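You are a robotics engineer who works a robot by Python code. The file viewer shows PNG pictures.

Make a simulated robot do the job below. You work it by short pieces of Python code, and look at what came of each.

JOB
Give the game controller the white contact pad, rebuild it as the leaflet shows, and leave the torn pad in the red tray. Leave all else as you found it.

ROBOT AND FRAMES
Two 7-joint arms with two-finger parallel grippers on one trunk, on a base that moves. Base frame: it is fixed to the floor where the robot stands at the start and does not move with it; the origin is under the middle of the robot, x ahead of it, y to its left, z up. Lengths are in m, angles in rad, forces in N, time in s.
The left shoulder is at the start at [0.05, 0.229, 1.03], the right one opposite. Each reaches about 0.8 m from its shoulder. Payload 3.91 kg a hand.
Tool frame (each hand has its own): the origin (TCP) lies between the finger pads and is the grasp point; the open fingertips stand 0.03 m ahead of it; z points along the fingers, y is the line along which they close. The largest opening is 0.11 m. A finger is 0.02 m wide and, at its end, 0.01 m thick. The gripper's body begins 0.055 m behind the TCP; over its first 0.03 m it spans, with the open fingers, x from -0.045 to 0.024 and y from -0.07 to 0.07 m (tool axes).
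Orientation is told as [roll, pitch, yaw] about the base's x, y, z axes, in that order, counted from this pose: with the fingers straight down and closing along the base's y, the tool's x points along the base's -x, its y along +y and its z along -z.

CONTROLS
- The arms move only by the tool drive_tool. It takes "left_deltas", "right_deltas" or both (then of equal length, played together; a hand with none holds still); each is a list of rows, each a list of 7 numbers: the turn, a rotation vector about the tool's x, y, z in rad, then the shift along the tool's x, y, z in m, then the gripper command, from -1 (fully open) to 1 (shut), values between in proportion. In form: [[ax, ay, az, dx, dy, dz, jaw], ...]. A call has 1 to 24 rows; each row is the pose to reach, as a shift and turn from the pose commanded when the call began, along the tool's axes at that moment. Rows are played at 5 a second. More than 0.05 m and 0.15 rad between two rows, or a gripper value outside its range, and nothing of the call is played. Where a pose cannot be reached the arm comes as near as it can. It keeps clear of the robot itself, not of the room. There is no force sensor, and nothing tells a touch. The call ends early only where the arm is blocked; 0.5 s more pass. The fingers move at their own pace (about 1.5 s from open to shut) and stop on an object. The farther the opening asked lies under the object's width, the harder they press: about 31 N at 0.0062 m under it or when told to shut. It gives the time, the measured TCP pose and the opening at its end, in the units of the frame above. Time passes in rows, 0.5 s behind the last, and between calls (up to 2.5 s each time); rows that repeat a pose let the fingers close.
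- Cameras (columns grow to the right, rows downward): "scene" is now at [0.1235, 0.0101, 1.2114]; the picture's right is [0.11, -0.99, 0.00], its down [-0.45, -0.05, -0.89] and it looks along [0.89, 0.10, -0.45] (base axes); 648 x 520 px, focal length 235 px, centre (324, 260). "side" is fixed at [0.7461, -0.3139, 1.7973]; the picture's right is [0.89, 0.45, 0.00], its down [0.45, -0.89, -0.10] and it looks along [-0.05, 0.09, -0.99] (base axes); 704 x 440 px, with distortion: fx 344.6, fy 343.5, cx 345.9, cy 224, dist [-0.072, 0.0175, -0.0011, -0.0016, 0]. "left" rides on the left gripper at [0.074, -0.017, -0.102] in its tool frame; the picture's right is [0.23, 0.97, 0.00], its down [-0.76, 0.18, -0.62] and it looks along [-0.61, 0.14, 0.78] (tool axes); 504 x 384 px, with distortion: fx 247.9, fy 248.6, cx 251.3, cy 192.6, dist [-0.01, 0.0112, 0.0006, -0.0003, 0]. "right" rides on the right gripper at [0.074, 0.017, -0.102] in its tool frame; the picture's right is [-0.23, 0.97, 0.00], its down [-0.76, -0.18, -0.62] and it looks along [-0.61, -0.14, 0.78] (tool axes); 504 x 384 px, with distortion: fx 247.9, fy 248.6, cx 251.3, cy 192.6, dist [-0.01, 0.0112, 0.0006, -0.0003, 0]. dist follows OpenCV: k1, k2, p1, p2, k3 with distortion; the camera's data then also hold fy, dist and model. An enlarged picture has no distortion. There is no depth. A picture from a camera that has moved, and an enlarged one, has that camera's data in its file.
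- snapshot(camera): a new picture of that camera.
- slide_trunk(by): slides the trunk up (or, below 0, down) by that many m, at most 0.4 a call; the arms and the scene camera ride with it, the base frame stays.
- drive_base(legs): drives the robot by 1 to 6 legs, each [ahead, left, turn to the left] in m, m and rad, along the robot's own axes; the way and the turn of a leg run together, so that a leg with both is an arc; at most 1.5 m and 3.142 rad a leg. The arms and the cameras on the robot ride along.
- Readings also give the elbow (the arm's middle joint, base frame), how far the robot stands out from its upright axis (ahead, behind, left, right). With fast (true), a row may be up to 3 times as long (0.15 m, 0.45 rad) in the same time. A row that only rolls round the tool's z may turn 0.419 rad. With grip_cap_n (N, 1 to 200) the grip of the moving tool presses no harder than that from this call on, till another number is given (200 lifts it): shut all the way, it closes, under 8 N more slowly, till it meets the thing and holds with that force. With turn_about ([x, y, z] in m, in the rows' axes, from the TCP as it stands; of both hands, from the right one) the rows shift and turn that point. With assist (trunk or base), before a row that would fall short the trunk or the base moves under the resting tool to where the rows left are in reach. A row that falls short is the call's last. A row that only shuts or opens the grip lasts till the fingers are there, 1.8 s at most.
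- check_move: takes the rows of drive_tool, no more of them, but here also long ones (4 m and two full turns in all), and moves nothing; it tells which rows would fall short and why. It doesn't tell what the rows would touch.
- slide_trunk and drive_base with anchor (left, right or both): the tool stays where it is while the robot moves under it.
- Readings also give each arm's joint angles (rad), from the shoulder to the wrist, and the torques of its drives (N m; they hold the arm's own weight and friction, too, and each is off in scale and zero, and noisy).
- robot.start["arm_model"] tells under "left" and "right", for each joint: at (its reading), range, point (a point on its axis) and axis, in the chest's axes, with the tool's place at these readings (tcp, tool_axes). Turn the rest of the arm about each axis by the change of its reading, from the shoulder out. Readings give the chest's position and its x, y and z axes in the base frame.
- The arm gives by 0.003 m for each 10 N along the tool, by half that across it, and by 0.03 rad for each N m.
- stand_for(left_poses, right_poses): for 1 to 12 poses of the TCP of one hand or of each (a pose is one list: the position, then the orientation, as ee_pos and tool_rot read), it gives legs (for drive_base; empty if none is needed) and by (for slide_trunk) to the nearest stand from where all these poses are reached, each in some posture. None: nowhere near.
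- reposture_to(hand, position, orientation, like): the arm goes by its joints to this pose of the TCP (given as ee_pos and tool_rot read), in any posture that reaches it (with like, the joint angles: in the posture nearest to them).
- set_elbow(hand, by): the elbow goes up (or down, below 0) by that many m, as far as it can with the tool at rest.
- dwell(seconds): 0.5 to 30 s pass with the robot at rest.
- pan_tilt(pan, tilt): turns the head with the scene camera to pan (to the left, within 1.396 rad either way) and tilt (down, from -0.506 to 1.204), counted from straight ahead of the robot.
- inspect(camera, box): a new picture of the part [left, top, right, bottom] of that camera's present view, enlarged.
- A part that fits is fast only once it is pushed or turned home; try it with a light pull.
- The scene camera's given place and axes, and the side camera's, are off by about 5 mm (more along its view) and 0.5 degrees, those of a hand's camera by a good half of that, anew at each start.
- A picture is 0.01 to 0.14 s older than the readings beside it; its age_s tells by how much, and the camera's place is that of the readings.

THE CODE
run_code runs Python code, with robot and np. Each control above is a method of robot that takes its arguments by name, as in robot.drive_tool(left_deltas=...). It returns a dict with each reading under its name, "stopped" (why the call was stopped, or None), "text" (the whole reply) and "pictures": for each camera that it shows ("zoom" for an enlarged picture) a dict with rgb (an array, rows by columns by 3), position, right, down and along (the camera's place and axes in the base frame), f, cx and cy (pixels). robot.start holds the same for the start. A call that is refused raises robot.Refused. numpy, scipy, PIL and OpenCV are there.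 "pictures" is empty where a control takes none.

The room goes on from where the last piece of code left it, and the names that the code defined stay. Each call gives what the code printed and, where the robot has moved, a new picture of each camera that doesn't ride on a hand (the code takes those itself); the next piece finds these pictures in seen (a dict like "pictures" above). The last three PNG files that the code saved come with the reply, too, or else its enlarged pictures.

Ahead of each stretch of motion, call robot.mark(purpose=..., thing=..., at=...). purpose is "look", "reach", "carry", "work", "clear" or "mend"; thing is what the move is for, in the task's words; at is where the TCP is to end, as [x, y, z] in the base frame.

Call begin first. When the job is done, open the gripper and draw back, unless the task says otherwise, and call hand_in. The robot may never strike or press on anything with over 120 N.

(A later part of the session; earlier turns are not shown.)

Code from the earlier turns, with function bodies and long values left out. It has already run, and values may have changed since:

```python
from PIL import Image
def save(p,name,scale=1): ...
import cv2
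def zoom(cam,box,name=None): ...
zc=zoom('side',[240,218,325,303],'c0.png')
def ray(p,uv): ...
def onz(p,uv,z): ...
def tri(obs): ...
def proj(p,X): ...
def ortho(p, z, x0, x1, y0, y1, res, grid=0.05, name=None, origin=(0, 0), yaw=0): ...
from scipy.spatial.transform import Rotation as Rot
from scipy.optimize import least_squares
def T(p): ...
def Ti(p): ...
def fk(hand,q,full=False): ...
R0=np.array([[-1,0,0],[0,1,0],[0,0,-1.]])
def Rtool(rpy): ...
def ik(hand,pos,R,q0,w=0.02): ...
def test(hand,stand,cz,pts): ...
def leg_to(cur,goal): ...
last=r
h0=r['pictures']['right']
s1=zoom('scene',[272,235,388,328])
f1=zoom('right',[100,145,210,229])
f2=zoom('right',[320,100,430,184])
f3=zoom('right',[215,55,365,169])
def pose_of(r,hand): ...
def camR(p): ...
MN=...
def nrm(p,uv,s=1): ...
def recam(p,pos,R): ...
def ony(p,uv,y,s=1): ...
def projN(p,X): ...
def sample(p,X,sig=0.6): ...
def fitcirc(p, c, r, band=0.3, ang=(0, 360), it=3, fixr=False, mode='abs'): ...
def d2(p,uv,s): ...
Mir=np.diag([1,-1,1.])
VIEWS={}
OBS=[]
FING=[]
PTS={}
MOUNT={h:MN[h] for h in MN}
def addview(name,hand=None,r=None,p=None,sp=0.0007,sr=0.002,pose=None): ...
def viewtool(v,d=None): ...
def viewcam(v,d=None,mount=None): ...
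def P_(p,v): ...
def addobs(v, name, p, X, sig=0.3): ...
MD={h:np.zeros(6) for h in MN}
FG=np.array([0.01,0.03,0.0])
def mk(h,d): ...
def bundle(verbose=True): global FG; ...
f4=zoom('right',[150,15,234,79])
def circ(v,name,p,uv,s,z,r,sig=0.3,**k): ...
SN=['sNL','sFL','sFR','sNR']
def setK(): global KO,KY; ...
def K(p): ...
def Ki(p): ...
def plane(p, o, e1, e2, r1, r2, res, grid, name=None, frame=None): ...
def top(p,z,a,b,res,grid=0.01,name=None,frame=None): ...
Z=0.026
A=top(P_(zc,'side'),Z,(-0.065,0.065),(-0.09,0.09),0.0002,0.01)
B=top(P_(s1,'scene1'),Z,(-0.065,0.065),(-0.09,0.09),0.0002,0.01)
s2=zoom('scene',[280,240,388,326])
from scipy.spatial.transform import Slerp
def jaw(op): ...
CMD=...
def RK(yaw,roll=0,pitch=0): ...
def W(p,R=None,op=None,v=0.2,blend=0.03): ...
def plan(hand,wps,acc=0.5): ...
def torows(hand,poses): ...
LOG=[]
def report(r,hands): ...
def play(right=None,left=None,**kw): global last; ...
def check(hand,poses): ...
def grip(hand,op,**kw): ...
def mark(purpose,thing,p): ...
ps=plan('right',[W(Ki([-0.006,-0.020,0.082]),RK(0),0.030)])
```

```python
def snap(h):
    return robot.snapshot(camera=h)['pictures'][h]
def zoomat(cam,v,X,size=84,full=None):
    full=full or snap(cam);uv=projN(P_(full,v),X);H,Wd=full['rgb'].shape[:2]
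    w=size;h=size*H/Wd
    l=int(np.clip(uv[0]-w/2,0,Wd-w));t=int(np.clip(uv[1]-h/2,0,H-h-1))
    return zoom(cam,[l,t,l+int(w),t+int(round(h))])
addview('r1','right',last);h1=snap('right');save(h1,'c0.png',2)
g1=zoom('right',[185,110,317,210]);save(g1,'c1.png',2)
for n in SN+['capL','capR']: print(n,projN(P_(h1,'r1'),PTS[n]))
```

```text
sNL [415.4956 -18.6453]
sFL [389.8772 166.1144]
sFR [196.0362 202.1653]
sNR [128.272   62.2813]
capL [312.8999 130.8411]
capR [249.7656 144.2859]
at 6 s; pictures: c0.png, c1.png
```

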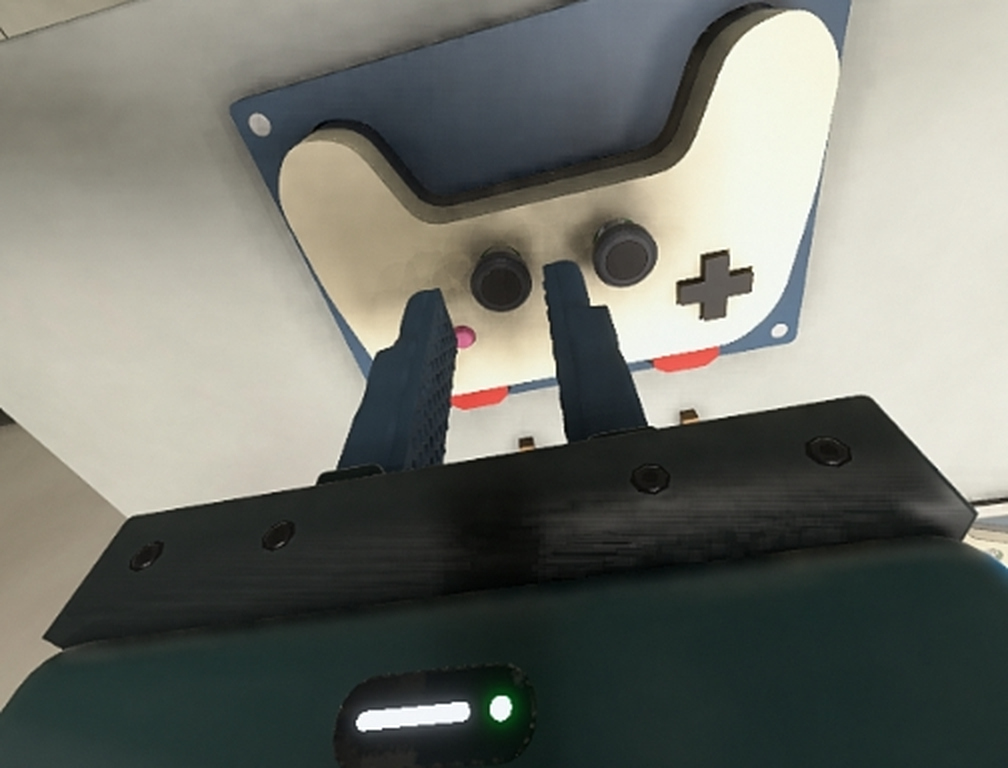

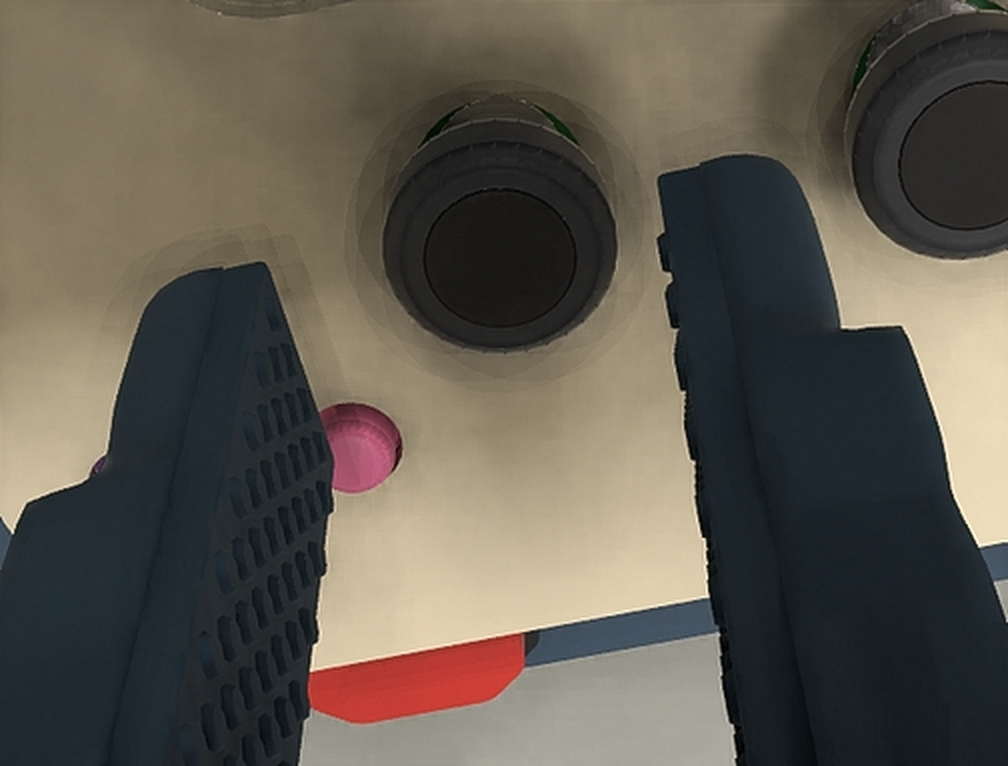

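```python
FING.append(('right','c',1,-1,0.0298,nrm(g1,(266,260),2),1.5/g1['f']));FING.append(('right','c',1,1,0.0298,nrm(g1,(658,174),2),1.5/g1['f']))
RAD={'sNL':0.0033,'sFL':0.0033,'sFR':0.0033,'sNR':0.0033,'capL':0.0064,'capR':0.0064}
def seek(hand,v,names,full=None,quiet=False,band=None):
    full=full or snap(hand);out={}
    for n in names:
        uv=projN(P_(full,v),PTS[n])
        if not(4<uv[0]<500 and 4<uv[1]<380): print(n,'out');continue
        z=zoomat(hand,v,PTS[n],full=full);q=P_(z,v);r=RAD[n]
        best=None
        for dx,dy in [(0,0)]+[(0.001*np.cos(a),0.001*np.sin(a)) for a in np.arange(6)*np.pi/3]:
            c,rr,med,inl=fitcirc(q,PTS[n]+[dx,dy,0],r,band=band or (0.15 if r>0.005 else 0.3))
            sc=inl-abs(rr-r)/0.001
            if best is None or sc>best[0]:best=(sc,c,rr,med,inl)
            if sc>0.8:break
        sc,c,rr,med,inl=best
        if not quiet:print(v,n,np.round((K(c)-K(PTS[n]))*1000,2),round(rr*1000,2),round(inl,2))
        if inl>0.55 and abs(rr-r)<0.0004: addobs(v,n,q,c,0.5);out[n]=z
        else: print('  rejected',n)
    return out
seek('right','r1',['sNR','sFL','capL','capR'],h1)
bundle();setK();print(KO,KY)
for n in PTS:print(n,K(PTS[n])*1000)
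print('tool',K(viewtool('r1')[0])*1000)
# table height: the plate's front wall
plane(P_(s2,'scene1'),[-0.071,0,0],[0,1,0],[0,0,1],(0.11,-0.11),(-0.03,0.02),0.0002,0.005,'c0.png')
top(P_(zc,'side'),-0.0005,(-0.11,0.08),(-0.11,0.11),0.0002,0.01,'c1.png');
```

```text
r1 sNR [0.34 1.   0.  ] 3.34 0.99
r1 sFL [-0.96 -0.47  0.  ] 3.37 1.0
r1 capL [-0.31  0.1   0.  ] 6.42 1.0
r1 capR [-0.3   0.53  0.  ] 6.42 1.0
mount R [-0.6832  1.2286 -2.4935 -2.4807  0.6326 -0.8829] L [ 0. -0. -0.  0.  0.  0.] FG [ 9.8389 30.0742  0.5984]
side [ 0.67 -0.97  3.09 -4.5  -1.77  2.93]
scene1 [-4.21  1.14 -1.82 -1.06  0.2  -2.04]
r0 [ 0.24  0.05 -0.5   0.55  0.18  0.21]
r1 [-0.2  -0.05  0.49 -0.35 -0.06 -0.29]
bad []
fing [-0.3 -0.1  0.4  0.1  0.3  0.1  0.2 -0.2  0.   0.   0.2 -0.3 -0.9  0.4]
[ 0.5754 -0.4077  0.7624] -0.18862429984836737
sNL [-63.1608  90.4507  -0.2565]
sFL [63.1608 90.2592 -0.0337]
sFR [ 63.2169 -90.4118   0.2189]
sNR [-63.2169 -90.2981   0.0713]
capL [-6.0047 20.1899 41.051 ]
capR [ -6.0292 -19.9663  41.1256]
tool [ -5.5507 -21.1477  81.6049]
at 6 s; pictures: c0.png, c1.png
```

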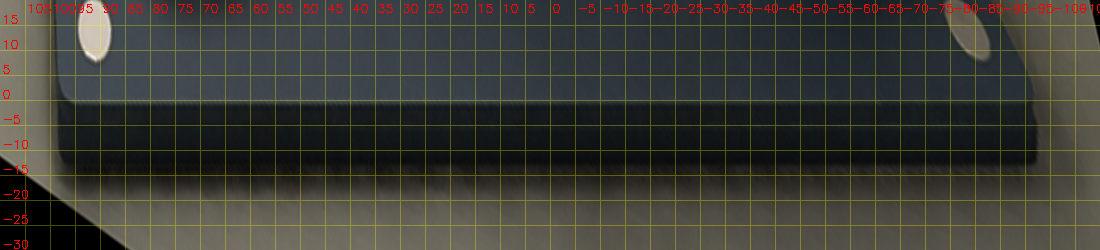

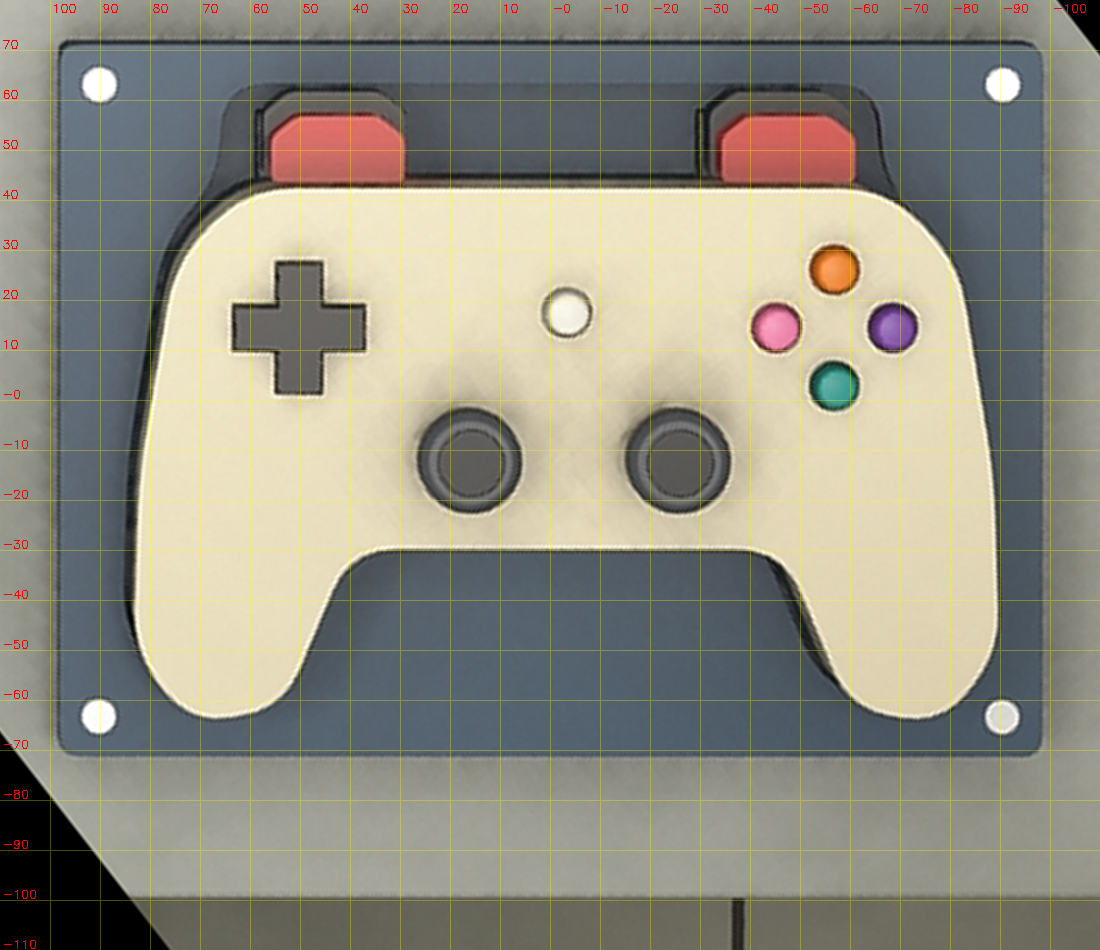

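```python
def sync(h,v):
    p,R=viewtool(v);print('sync',np.round((K(p)-K(CMD[h]['p']))*1000,2),np.round(Rot.from_matrix(R@CMD[h]['R'].T).as_rotvec()*1000,1));CMD[h]['p']=p.copy()
sync('right','r1')
def go(h,*wps,**kw): return play(**{h:plan(h,list(wps))},**kw)
go('right',W(Ki([-0.006,-0.020,0.0615]),RK(0),v=0.06))
grip('right',0.0,grip_cap_n=22)
addview('r2','right',last);h2=snap('right');seek('right','r2',['sNR','sFL','capL','capR'],h2);bundle();print('tool',K(viewtool('r2')[0])*1000)
g2=zoom('right',[185,110,317,210]);save(g2,'c0.png',2)
save(zoom('scene',[280,230,388,316]),'c1.png',1.5)
```

```text
sync [ 0.3  -0.72 -0.86] [2.  1.5 0.1]
right t 6.5 K [ -4.3 -20.6  62. ] meas-cmd [ 1.7 -0.6  0.5] [ 2.  2. -2.] open 0.0298 q [1.302, 0.792, -1.328, 2.091, -1.709, 1.705, -1.878] tq [9.41, 0.68, 4.97, 1.81, -0.11, -0.19, -0.19] stopped None
right t 7.7 K [ -4.3 -20.7  62. ] meas-cmd [ 1.7 -0.7  0.5] [ 2.  2. -2.] open 0.0187 q [1.302, 0.792, -1.328, 2.091, -1.709, 1.705, -1.878] tq [9.59, 0.83, 5.09, 1.26, -0.05, -0.13, -0.19] stopped None
r2 sNR [ 0.94 -0.97  0.  ] 3.41 1.0
r2 sFL [ 1.98 -0.05  0.  ] 3.47 1.0
r2 capL [ 1.56 -0.39  0.  ] 6.58 1.0
r2 capR [ 1.47 -0.9   0.  ] 6.56 0.98
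mount R [-0.6232  1.3687 -2.4525 -1.6973  0.1423 -0.5568] L [-0. -0.  0. -0. -0. -0.] FG [ 9.8415 30.0651  0.6009]
side [-0.93 -1.42  1.82 -4.65 -3.1   2.42]
scene1 [-3.49  0.55 -1.96 -0.88 -0.09 -2.69]
r0 [ 0.47 -0.12 -0.34  0.54  0.01 -0.04]
r1 [ 0.06 -0.36  0.92  0.05 -0.39 -0.64]
r2 [-0.47  0.51 -0.5  -0.63  0.48  0.59]
bad []
fing [-0.3 -0.1  0.4  0.1  0.3  0.1  0.2 -0.2 -0.   0.   0.2 -0.3 -1.   0.4]
tool [ -4.8872 -20.2463  61.5224]
at 8 s; pictures: scene, side, c0.png, c1.png
```

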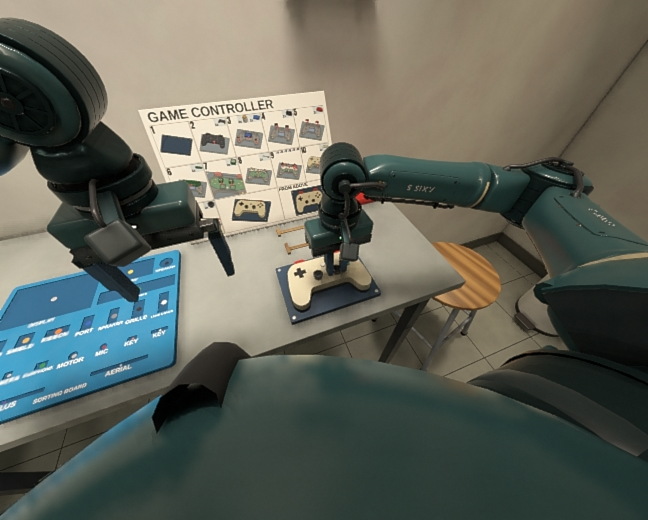

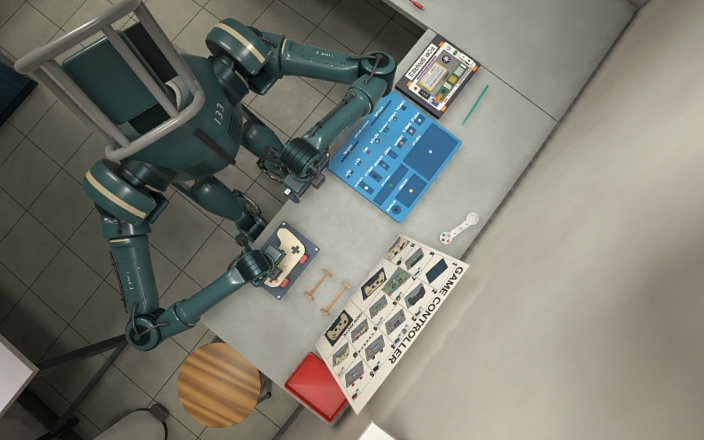

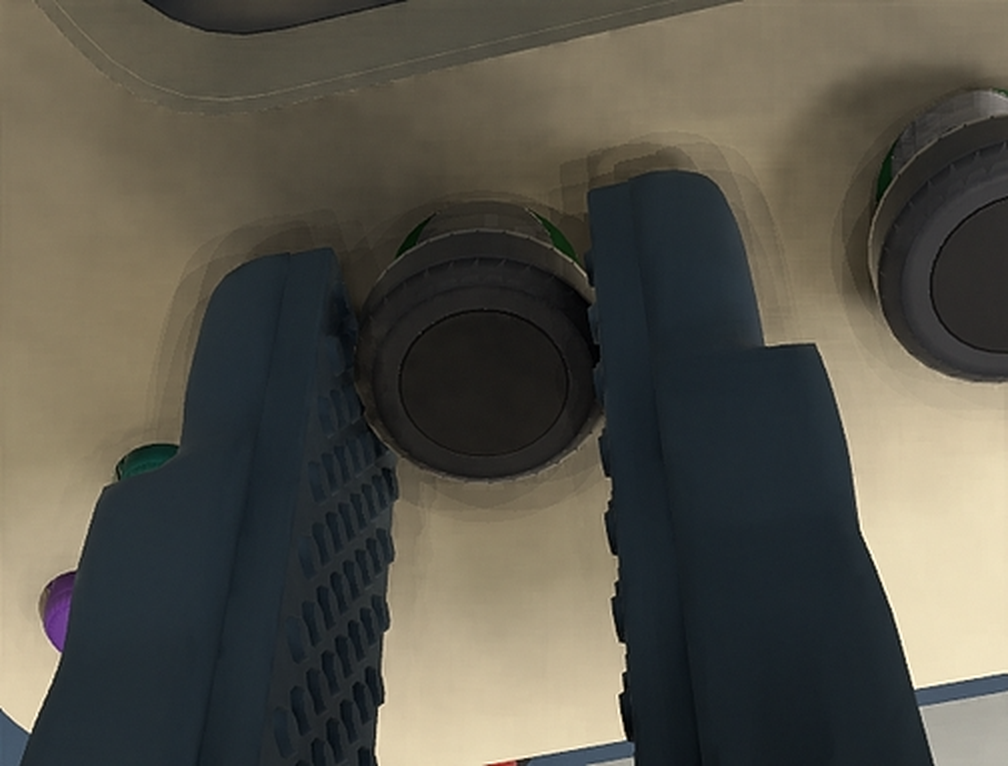

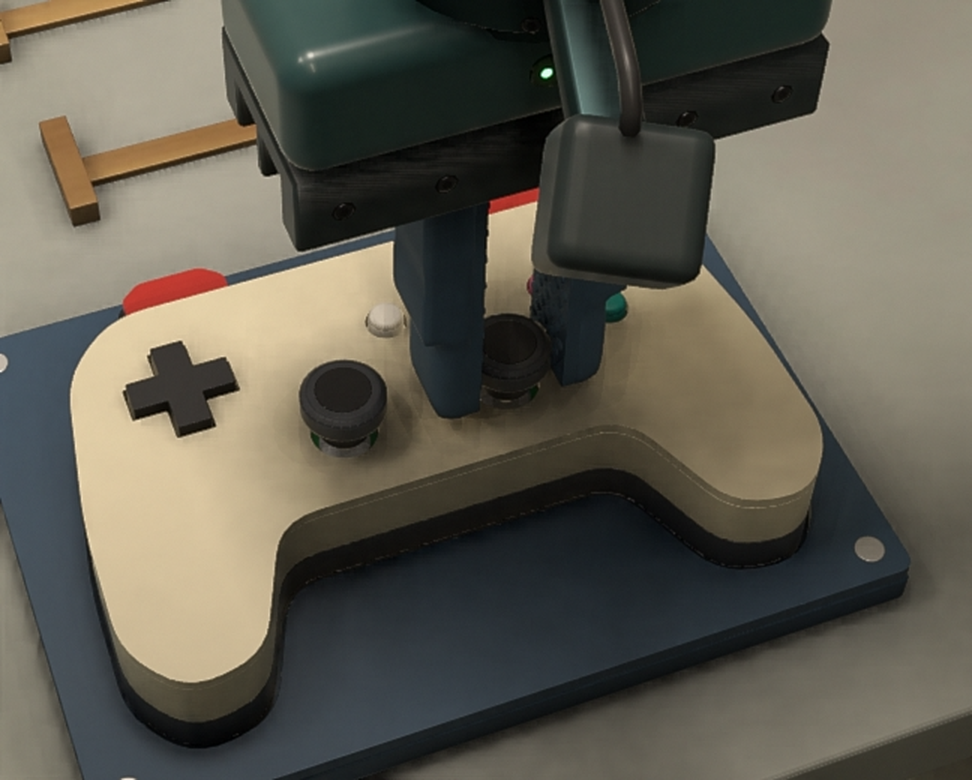

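```python
setK();print(KO,KY,K(viewtool('r2')[0])*1000,K(CMD['right']['p'])*1000,K(PTS['capR'])*1000)
GR={}
GR['capR']=dict(cmd=dict(CMD['right']),view='r2')
mark('work','right stick cap',CMD['right']['p']+[0,0,0.035])
go('right',W(CMD['right']['p']+[0,0,0.012],v=0.025),W(CMD['right']['p']+[0,0,0.035],v=0.08))
addview('r3','right',last);h3=snap('right')
g3=zoom('right',[185,85,317,185]);save(g3,'c0.png',2)
s3=zoom('scene',[280,220,388,306]);save(s3,'c1.png',1.5)
```

```text
[ 0.5755 -0.408   0.7632] -0.18917180502032704 [ -5.0561 -19.9804  60.6577] [ -6.169  -19.7348  60.6354] [ -6.1105 -19.9278  41.1703]
right t 9.1 K [ -5.  -20.6  95.8] meas-cmd [ 1.2 -0.8  0.1] [ 2.  3. -2.] open 0.0187 q [1.365, 0.784, -1.281, 2.091, -1.625, 1.768, -1.862] tq [10.79, -0.42, 5.9, 1.0, -0.07, -0.11, -0.08] stopped None
at 9 s; pictures: scene, side, c0.png, c1.png
```

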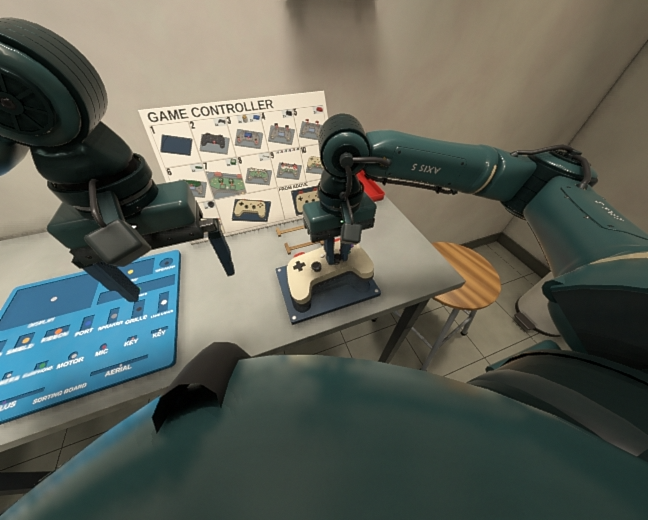

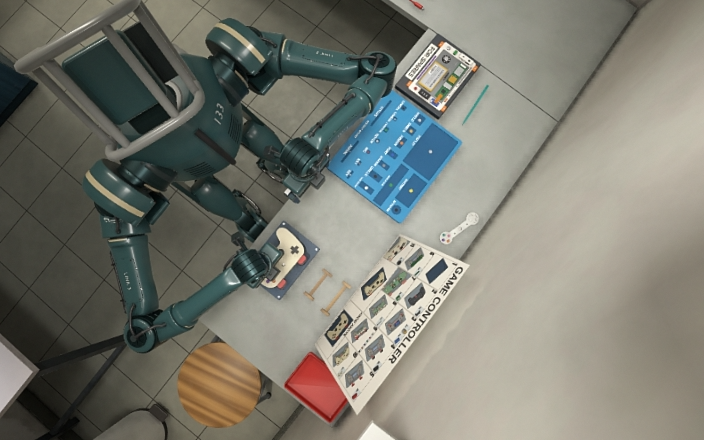

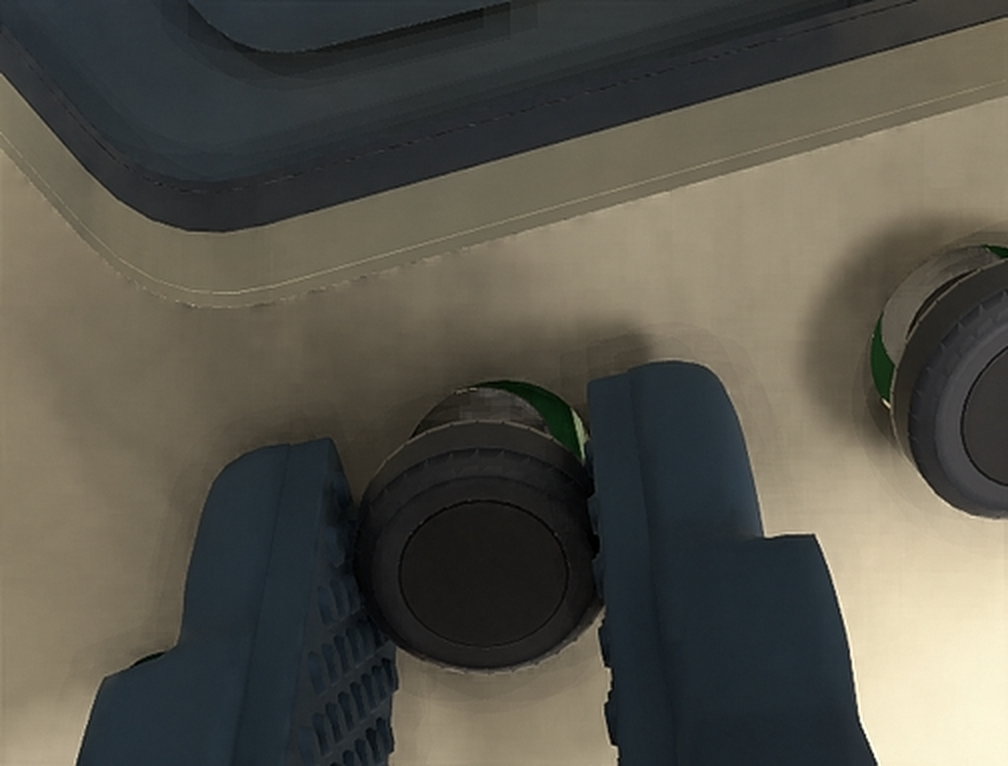

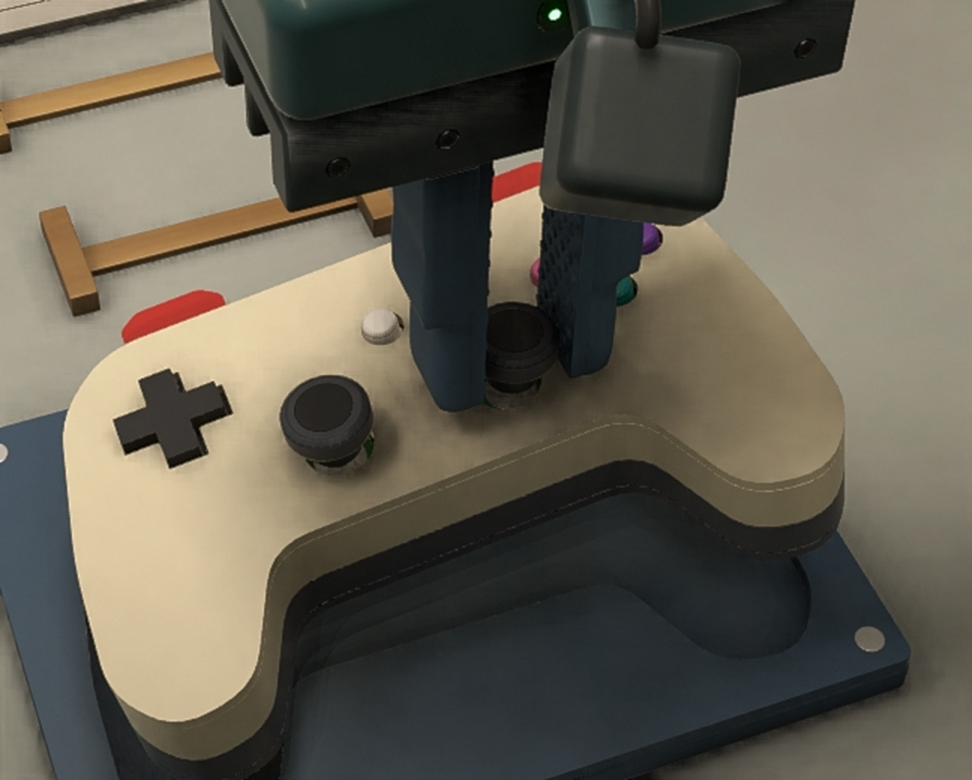

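```python
save(zoom('scene',[268,232,388,328]),'c0.png',1.8)
save(h3,'c1.png',2)
save(zoom('side',[240,218,325,303]),'c2.png',1.5)
```

```text
at 9 s; pictures: c0.png, c1.png, c2.png
```

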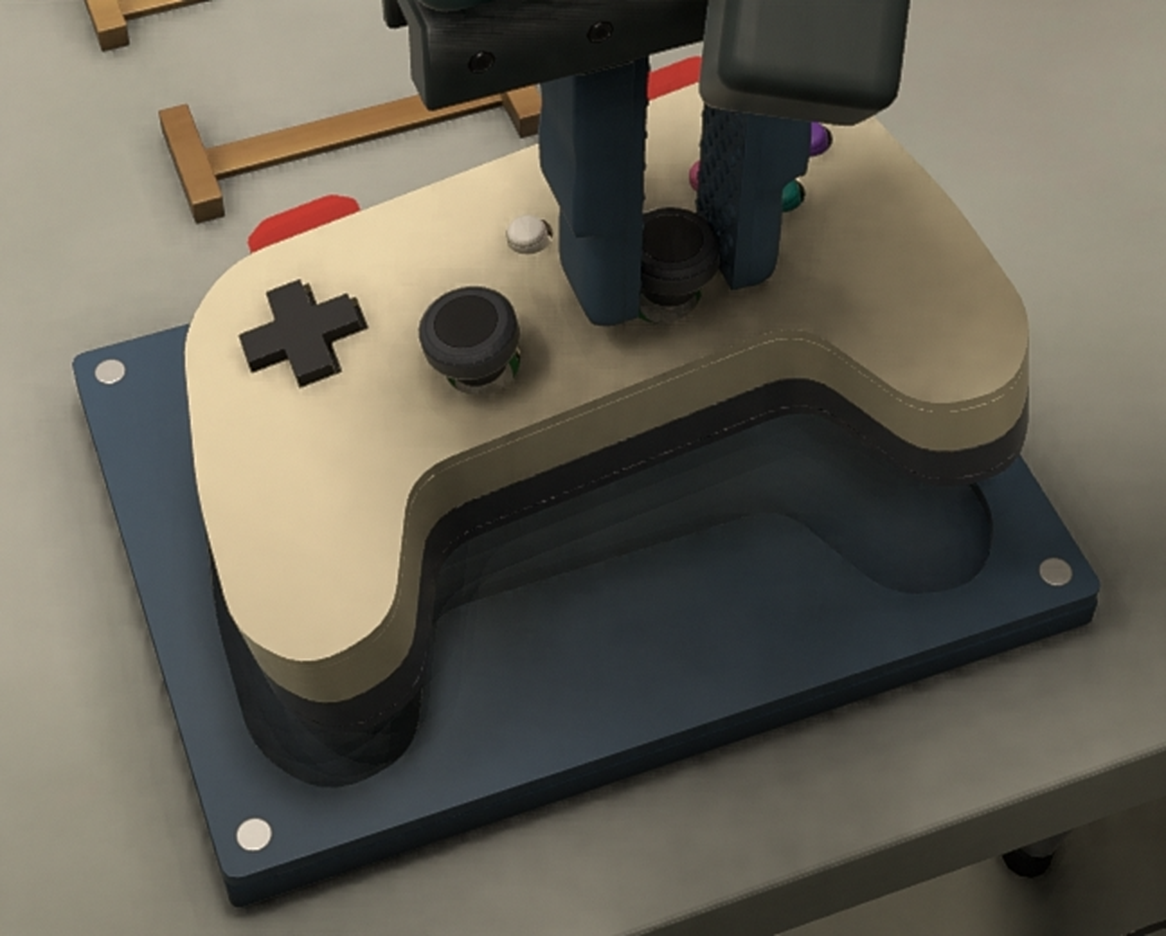

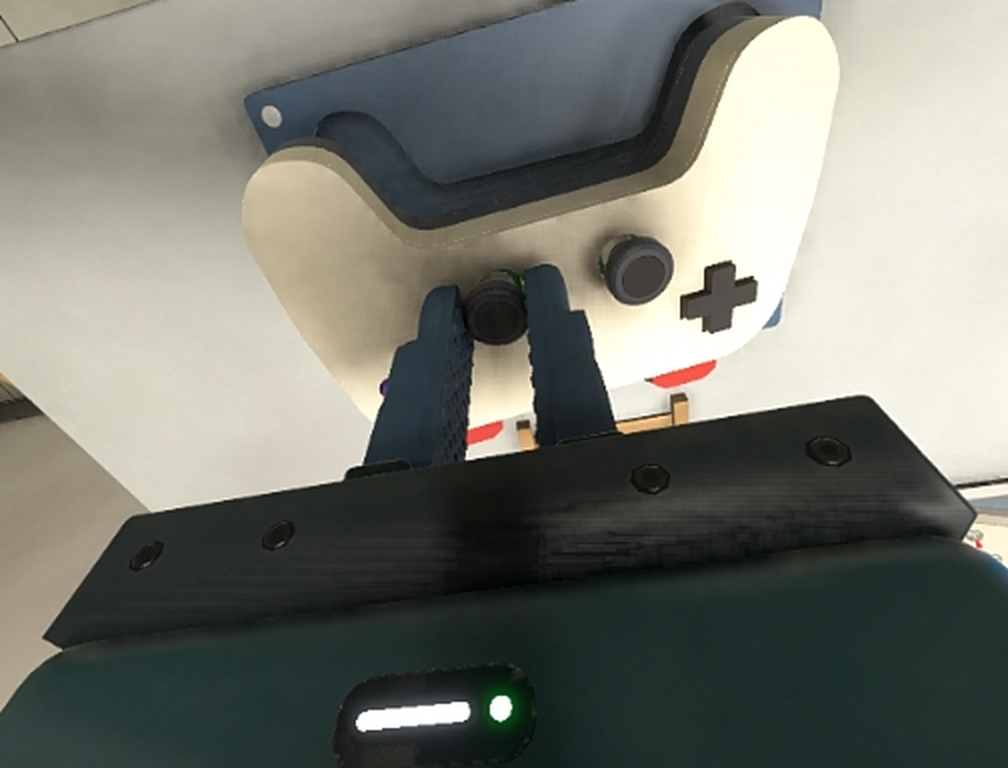

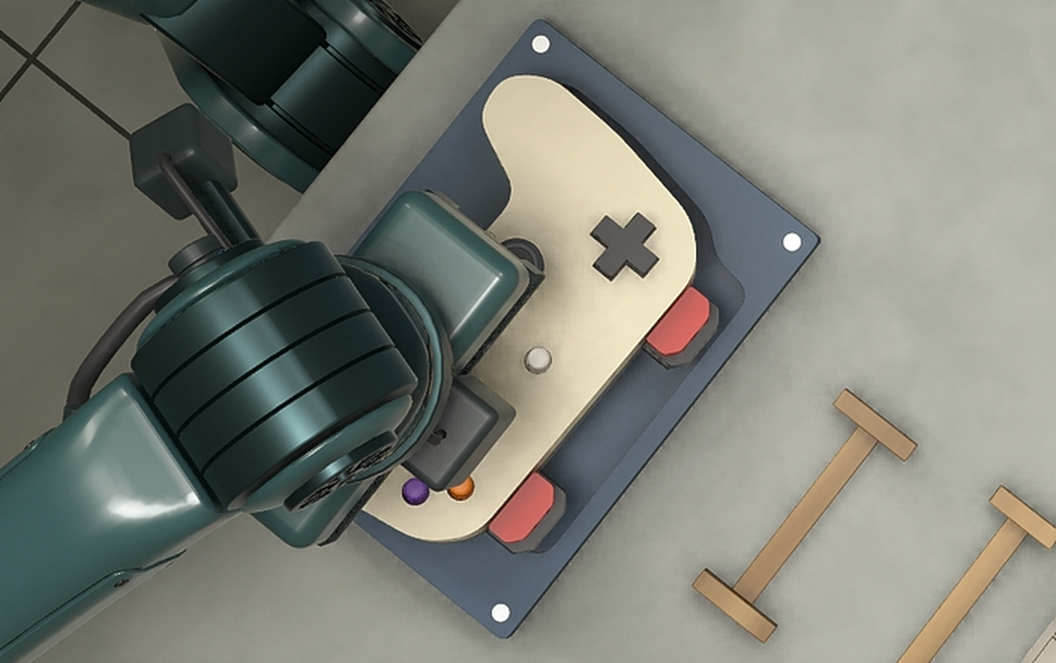

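```python
sa=zoom('scene',[268,232,388,328]);sb=zoom('side',[240,218,325,303])
def scenecam(p,name,names=('sNL','sFL','sNR','sFR'),base='scene1'):
    # pose of a scene picture from the plate's screws
    V0=VIEWS[base];addview(name,p=p);VIEWS[name]['d']=V0['d'].copy();obs=[]
    for n in names:
        q=P_(p,name);c,rr,med,inl=fitcirc(q,PTS[n],0.0033,band=0.6,it=5)
        if inl>0.5 and abs(rr-0.0033)<0.0005: k=camR(q).T@(c-q['position']);obs.append((PTS[n],k[:2]/k[2]))
        else: print('no',n)
    d0=VIEWS[name]['d'].copy()
    def f(d):
        pos,R=viewcam(name,d);o=[(d[:3]-d0[:3])/0.001,(d[3:]-d0[3:])/0.002]
        for X,xy in obs: c=R.T@(X-pos);o.append((c[:2]/c[2]-xy)*p['f']/0.3)
        return np.concatenate(o)
    VIEWS[name]['d']=least_squares(f,d0,x_scale=1e-3).x
    return P_(p,name)
qa=scenecam(sa,'sc_a',('sNL','sFL','sNR'));qb=P_(sb,'side')
for nm,a,b in [('white',(527,232),(538,359)),('dpad',(303,331),(624,246)),('purple',(818,136),(415,491))]:
    X,e=tri([(qa,d2(qa,a,1.8)),(qb,d2(qb,b,1.5))]);print(nm,K(X)*1000,e)
top(qb,0.05,(-0.08,0.08),(-0.11,0.11),0.0003,0.01,'c0.png');
```

```text
white [21.1769  1.1744 57.4928] [7.888191823164616e-05, 7.888191823148543e-05]
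dpad [18.947  52.0316 48.3288] [2.8361834076709892e-05, 2.8361834076718854e-05]
purple [ 16.9559 -62.5786  67.8059] [0.0009305843155659629, 0.0009305843155657214]
at 9 s; pictures: c0.png
```

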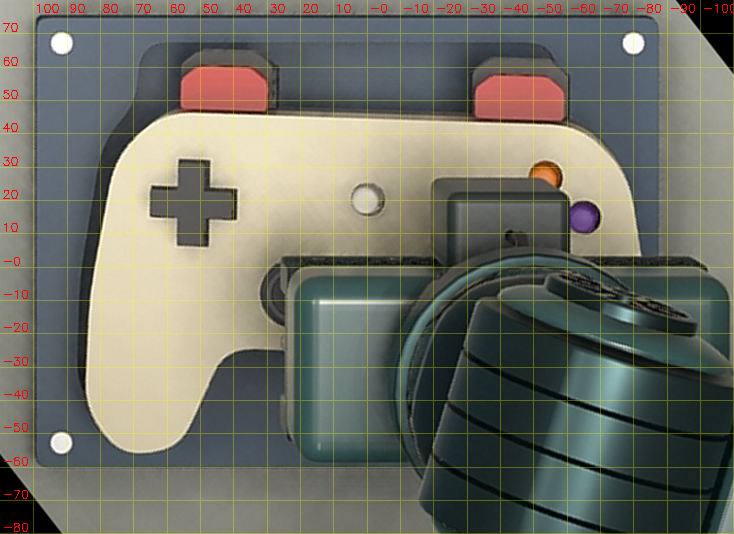

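```python
g=GR['capR']['cmd']['p']
mark('mend','game controller back into its nest',g)
go('right',W(g+[0,0,0.02],v=0.05),W(g,v=0.025))
addview('r4','right',last);h4=snap('right');seek('right','r4',['sNR','sFL','capL','capR'],h4)
sa=zoom('scene',[268,232,388,328]);qa=scenecam(sa,'sc_a',('sNL','sFL','sNR'));save(sa,'c0.png',1.8)
A=top(P_(s1,'scene1'),0.026,(-0.075,0.065),(-0.1,0.1),0.0002,0);B=top(qa,0.026,(-0.075,0.065),(-0.1,0.1),0.0002,0)
Image.fromarray(cv2.addWeighted(A,.5,B,.5,0)).save('c1.png')
```

```text
right t 10.7 K [ -5.  -19.7  61.8] meas-cmd [1.1 0.1 1.1] [ 2.  2. -2.] open 0.0187 q [1.3, 0.792, -1.323, 2.091, -1.709, 1.709, -1.876] tq [9.17, 1.13, 4.76, 1.54, -0.2, -0.24, -0.21] stopped None
r4 sNR [ 0.09 -0.02  0.  ] 3.39 1.0
r4 sFL [0.36 0.08 0.  ] 3.45 1.0
r4 capL [-0.02  0.46  0.  ] 6.51 1.0
r4 capR [0.65 0.1  0.  ] 6.54 1.0
at 11 s; pictures: scene, side, c0.png, c1.png
```

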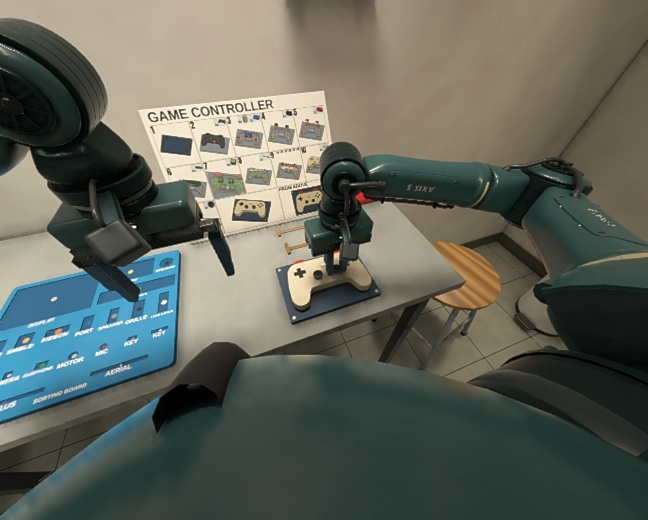

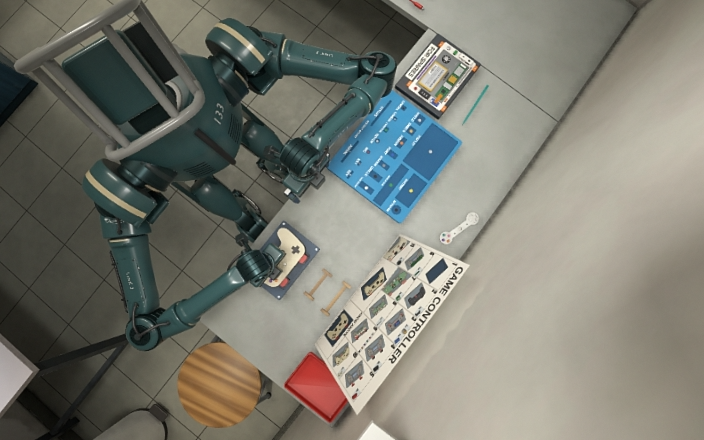

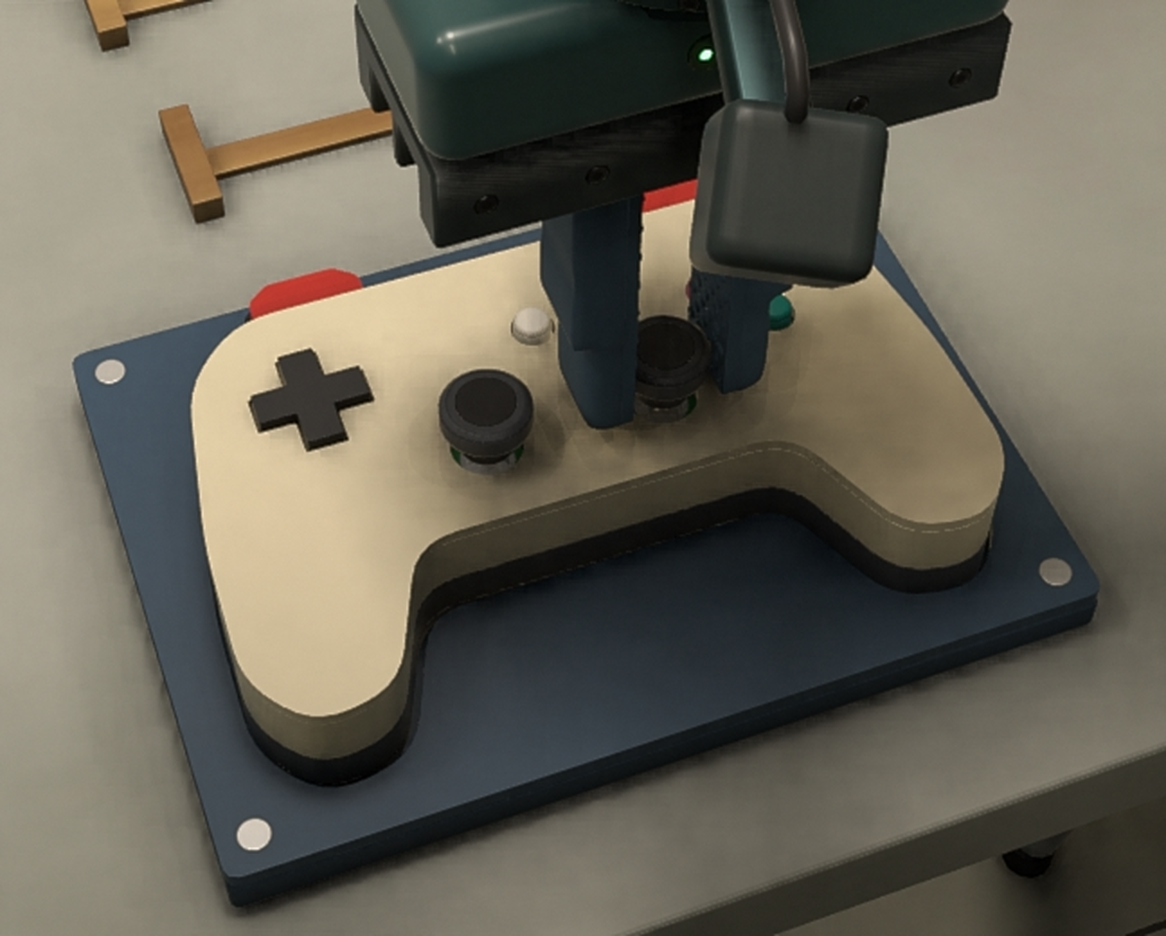

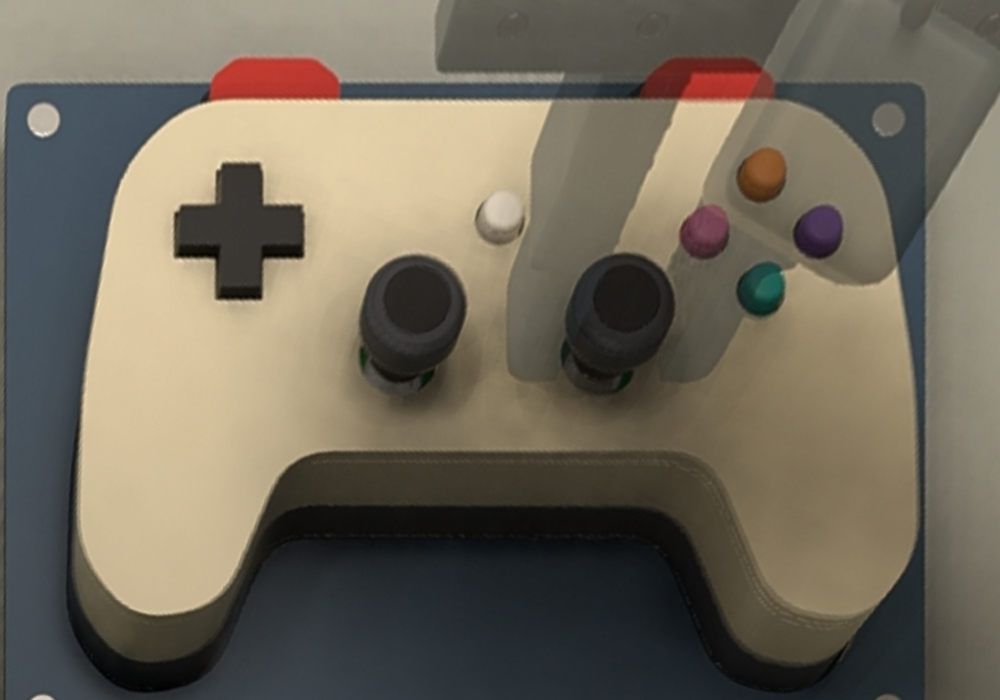

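```python
OBS[:]=[o for o in OBS if not(o[0]=='r4' and o[1].startswith('cap'))]
addview('l0','left',last);hl0=snap('left')
fl1=zoom('left',[74,100,184,184]);save(fl1,'c0.png',2)
fl2=zoom('left',[294,145,404,229]);save(fl2,'c1.png',2)
def tcp_for(pt_tool,Xk,R): return Ki(Xk)-R@np.array(pt_tool)
RH=RK(-np.pi/2,roll=-np.pi/4)
hold1=tcp_for([0.01,0,0.03],[0.023,0.024,0.026],RH)
ps=plan('left',[W(hold1+Ki([0,0.05,0.05])-KO,RH,0.0),W(hold1+Ki([0,0.008,0.018])-KO)]);print(len(ps));check('left',ps)
```

```text
16
every row is in reach
at 11 s; pictures: scene, side, c0.png, c1.png
```

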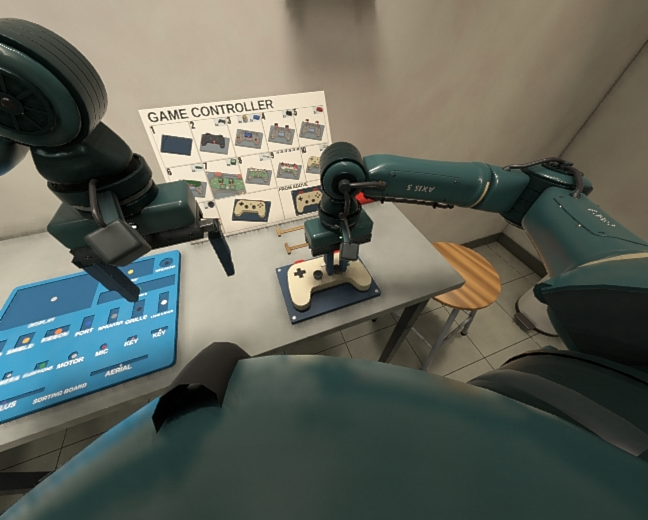

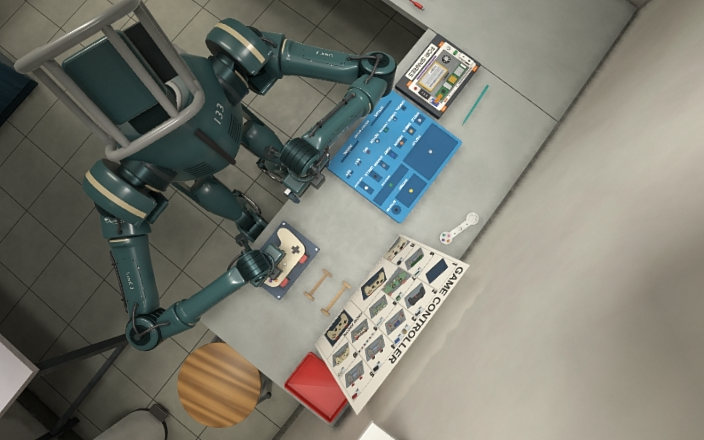

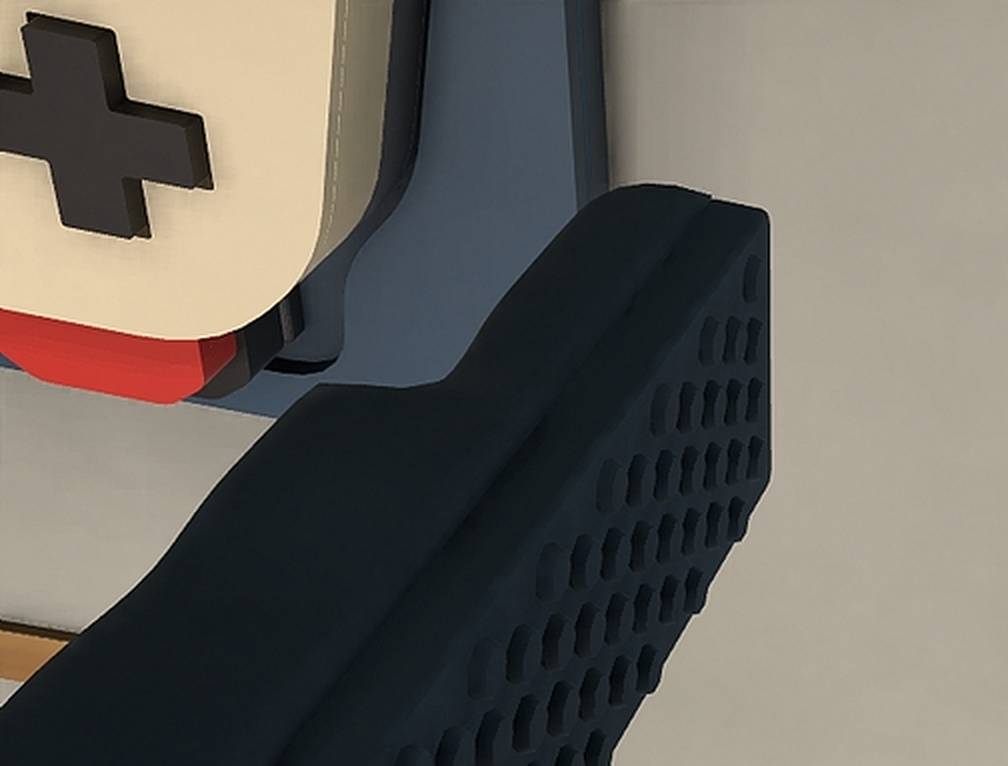

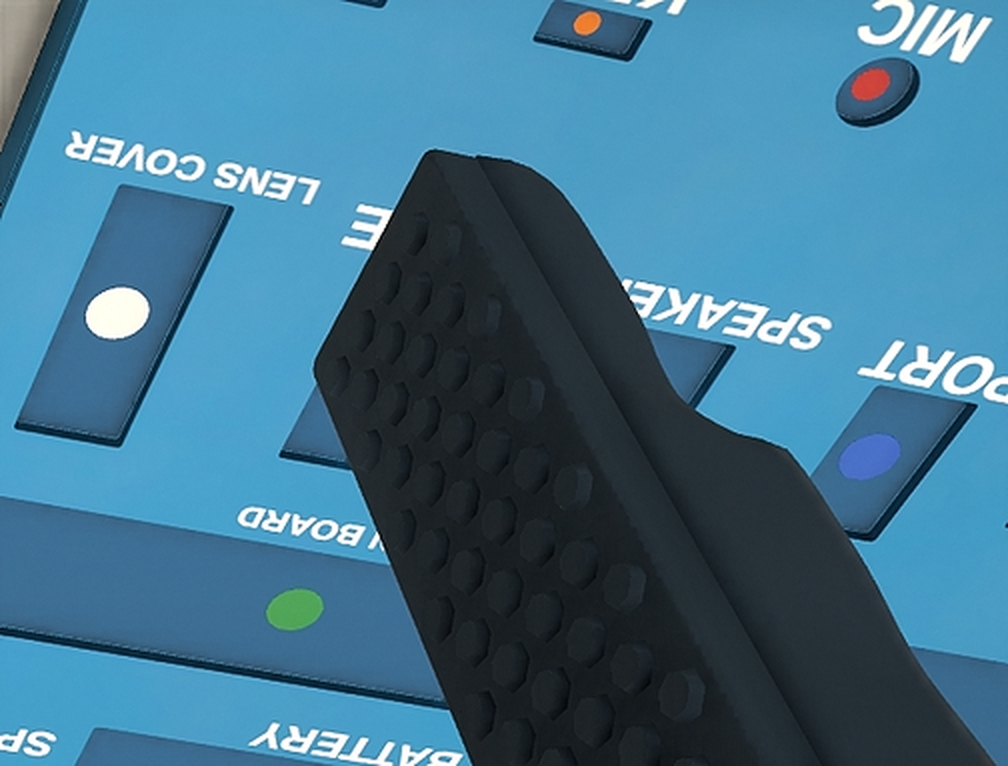

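```python
for uv,sx in [((769,210),1),((771,480),-1)]: FING.append(('left','c',sx,-1,0.1102,nrm(fl1,uv,2),1.5/fl1['f']))
for uv,sx in [((428,147),1),((312,369),-1)]: FING.append(('left','c',sx,1,0.1102,nrm(fl2,uv,2),1.5/fl1['f']))
FING.append(('left','e',-1,1,0.1102,nrm(fl2,(472,765),2),0))
seek('left','l0',['sNL'],hl0,band=0.6)
bundle();setK()
mark('reach','game controller (hold it down)',hold1)
play(left=ps)
addview('l1','left',last);hl1=snap('left');save(hl1,'c0.png',2)
for n in SN+['capL']: print(n,projN(P_(hl1,'l1'),PTS[n]))
save(zoom('scene',[240,200,388,320]),'c1.png',1.5)
```

```text
l0 sNL [1.76 0.53 0.  ] 3.32 1.0
mount R [-0.6845  1.3109 -2.3796 -1.941   0.2975 -0.6739] L [ 2.323  -0.3645 -1.1849 -1.9475 -1.105   2.8991] FG [ 9.7798 30.0979  0.5767]
side [-0.84 -1.59  2.08 -4.43 -3.09  2.47]
scene1 [-3.58  0.48 -1.89 -0.57 -0.12 -2.66]
r0 [ 0.45 -0.13 -0.3   0.52  0.01 -0.12]
r1 [ 0.02 -0.34  0.94  0.09 -0.46 -0.73]
r2 [-0.51  0.53 -0.48 -0.57  0.41  0.5 ]
r4 [-0.14  0.05 -0.13 -0.16  0.25  0.47]
l0 [ 0.23 -0.07  0.06 -0.17 -0.32  0.26]
bad []
fing [-0.1  0.1  0.3 -0.2  0.3  0.3  0.2 -0.5 -0.2  0.   0.3 -0.1 -1.   0.6  0.2 -0.6 -0.1  0.3  0.4  0.  -0.3  0.1  0.2  0. ]
left t 14.3 K [22.3 45.9 71.7] meas-cmd [-0.7 -0.2 -0.7] [-4. -1.  0.] open 0.0 q [1.168, 0.379, -1.293, 1.803, 1.421, -0.998, -0.269] tq [13.08, -1.81, 6.01, 3.09, 0.27, 0.76, 0.06] stopped None
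sNL [ 50.8689 -92.3066]
sFL [393.2837  18.2087]
sFR [277.1151 144.7183]
sNR [161.6823 120.4252]
capL [207.4494 135.2606]
at 14 s; pictures: scene, side, c0.png, c1.png
```

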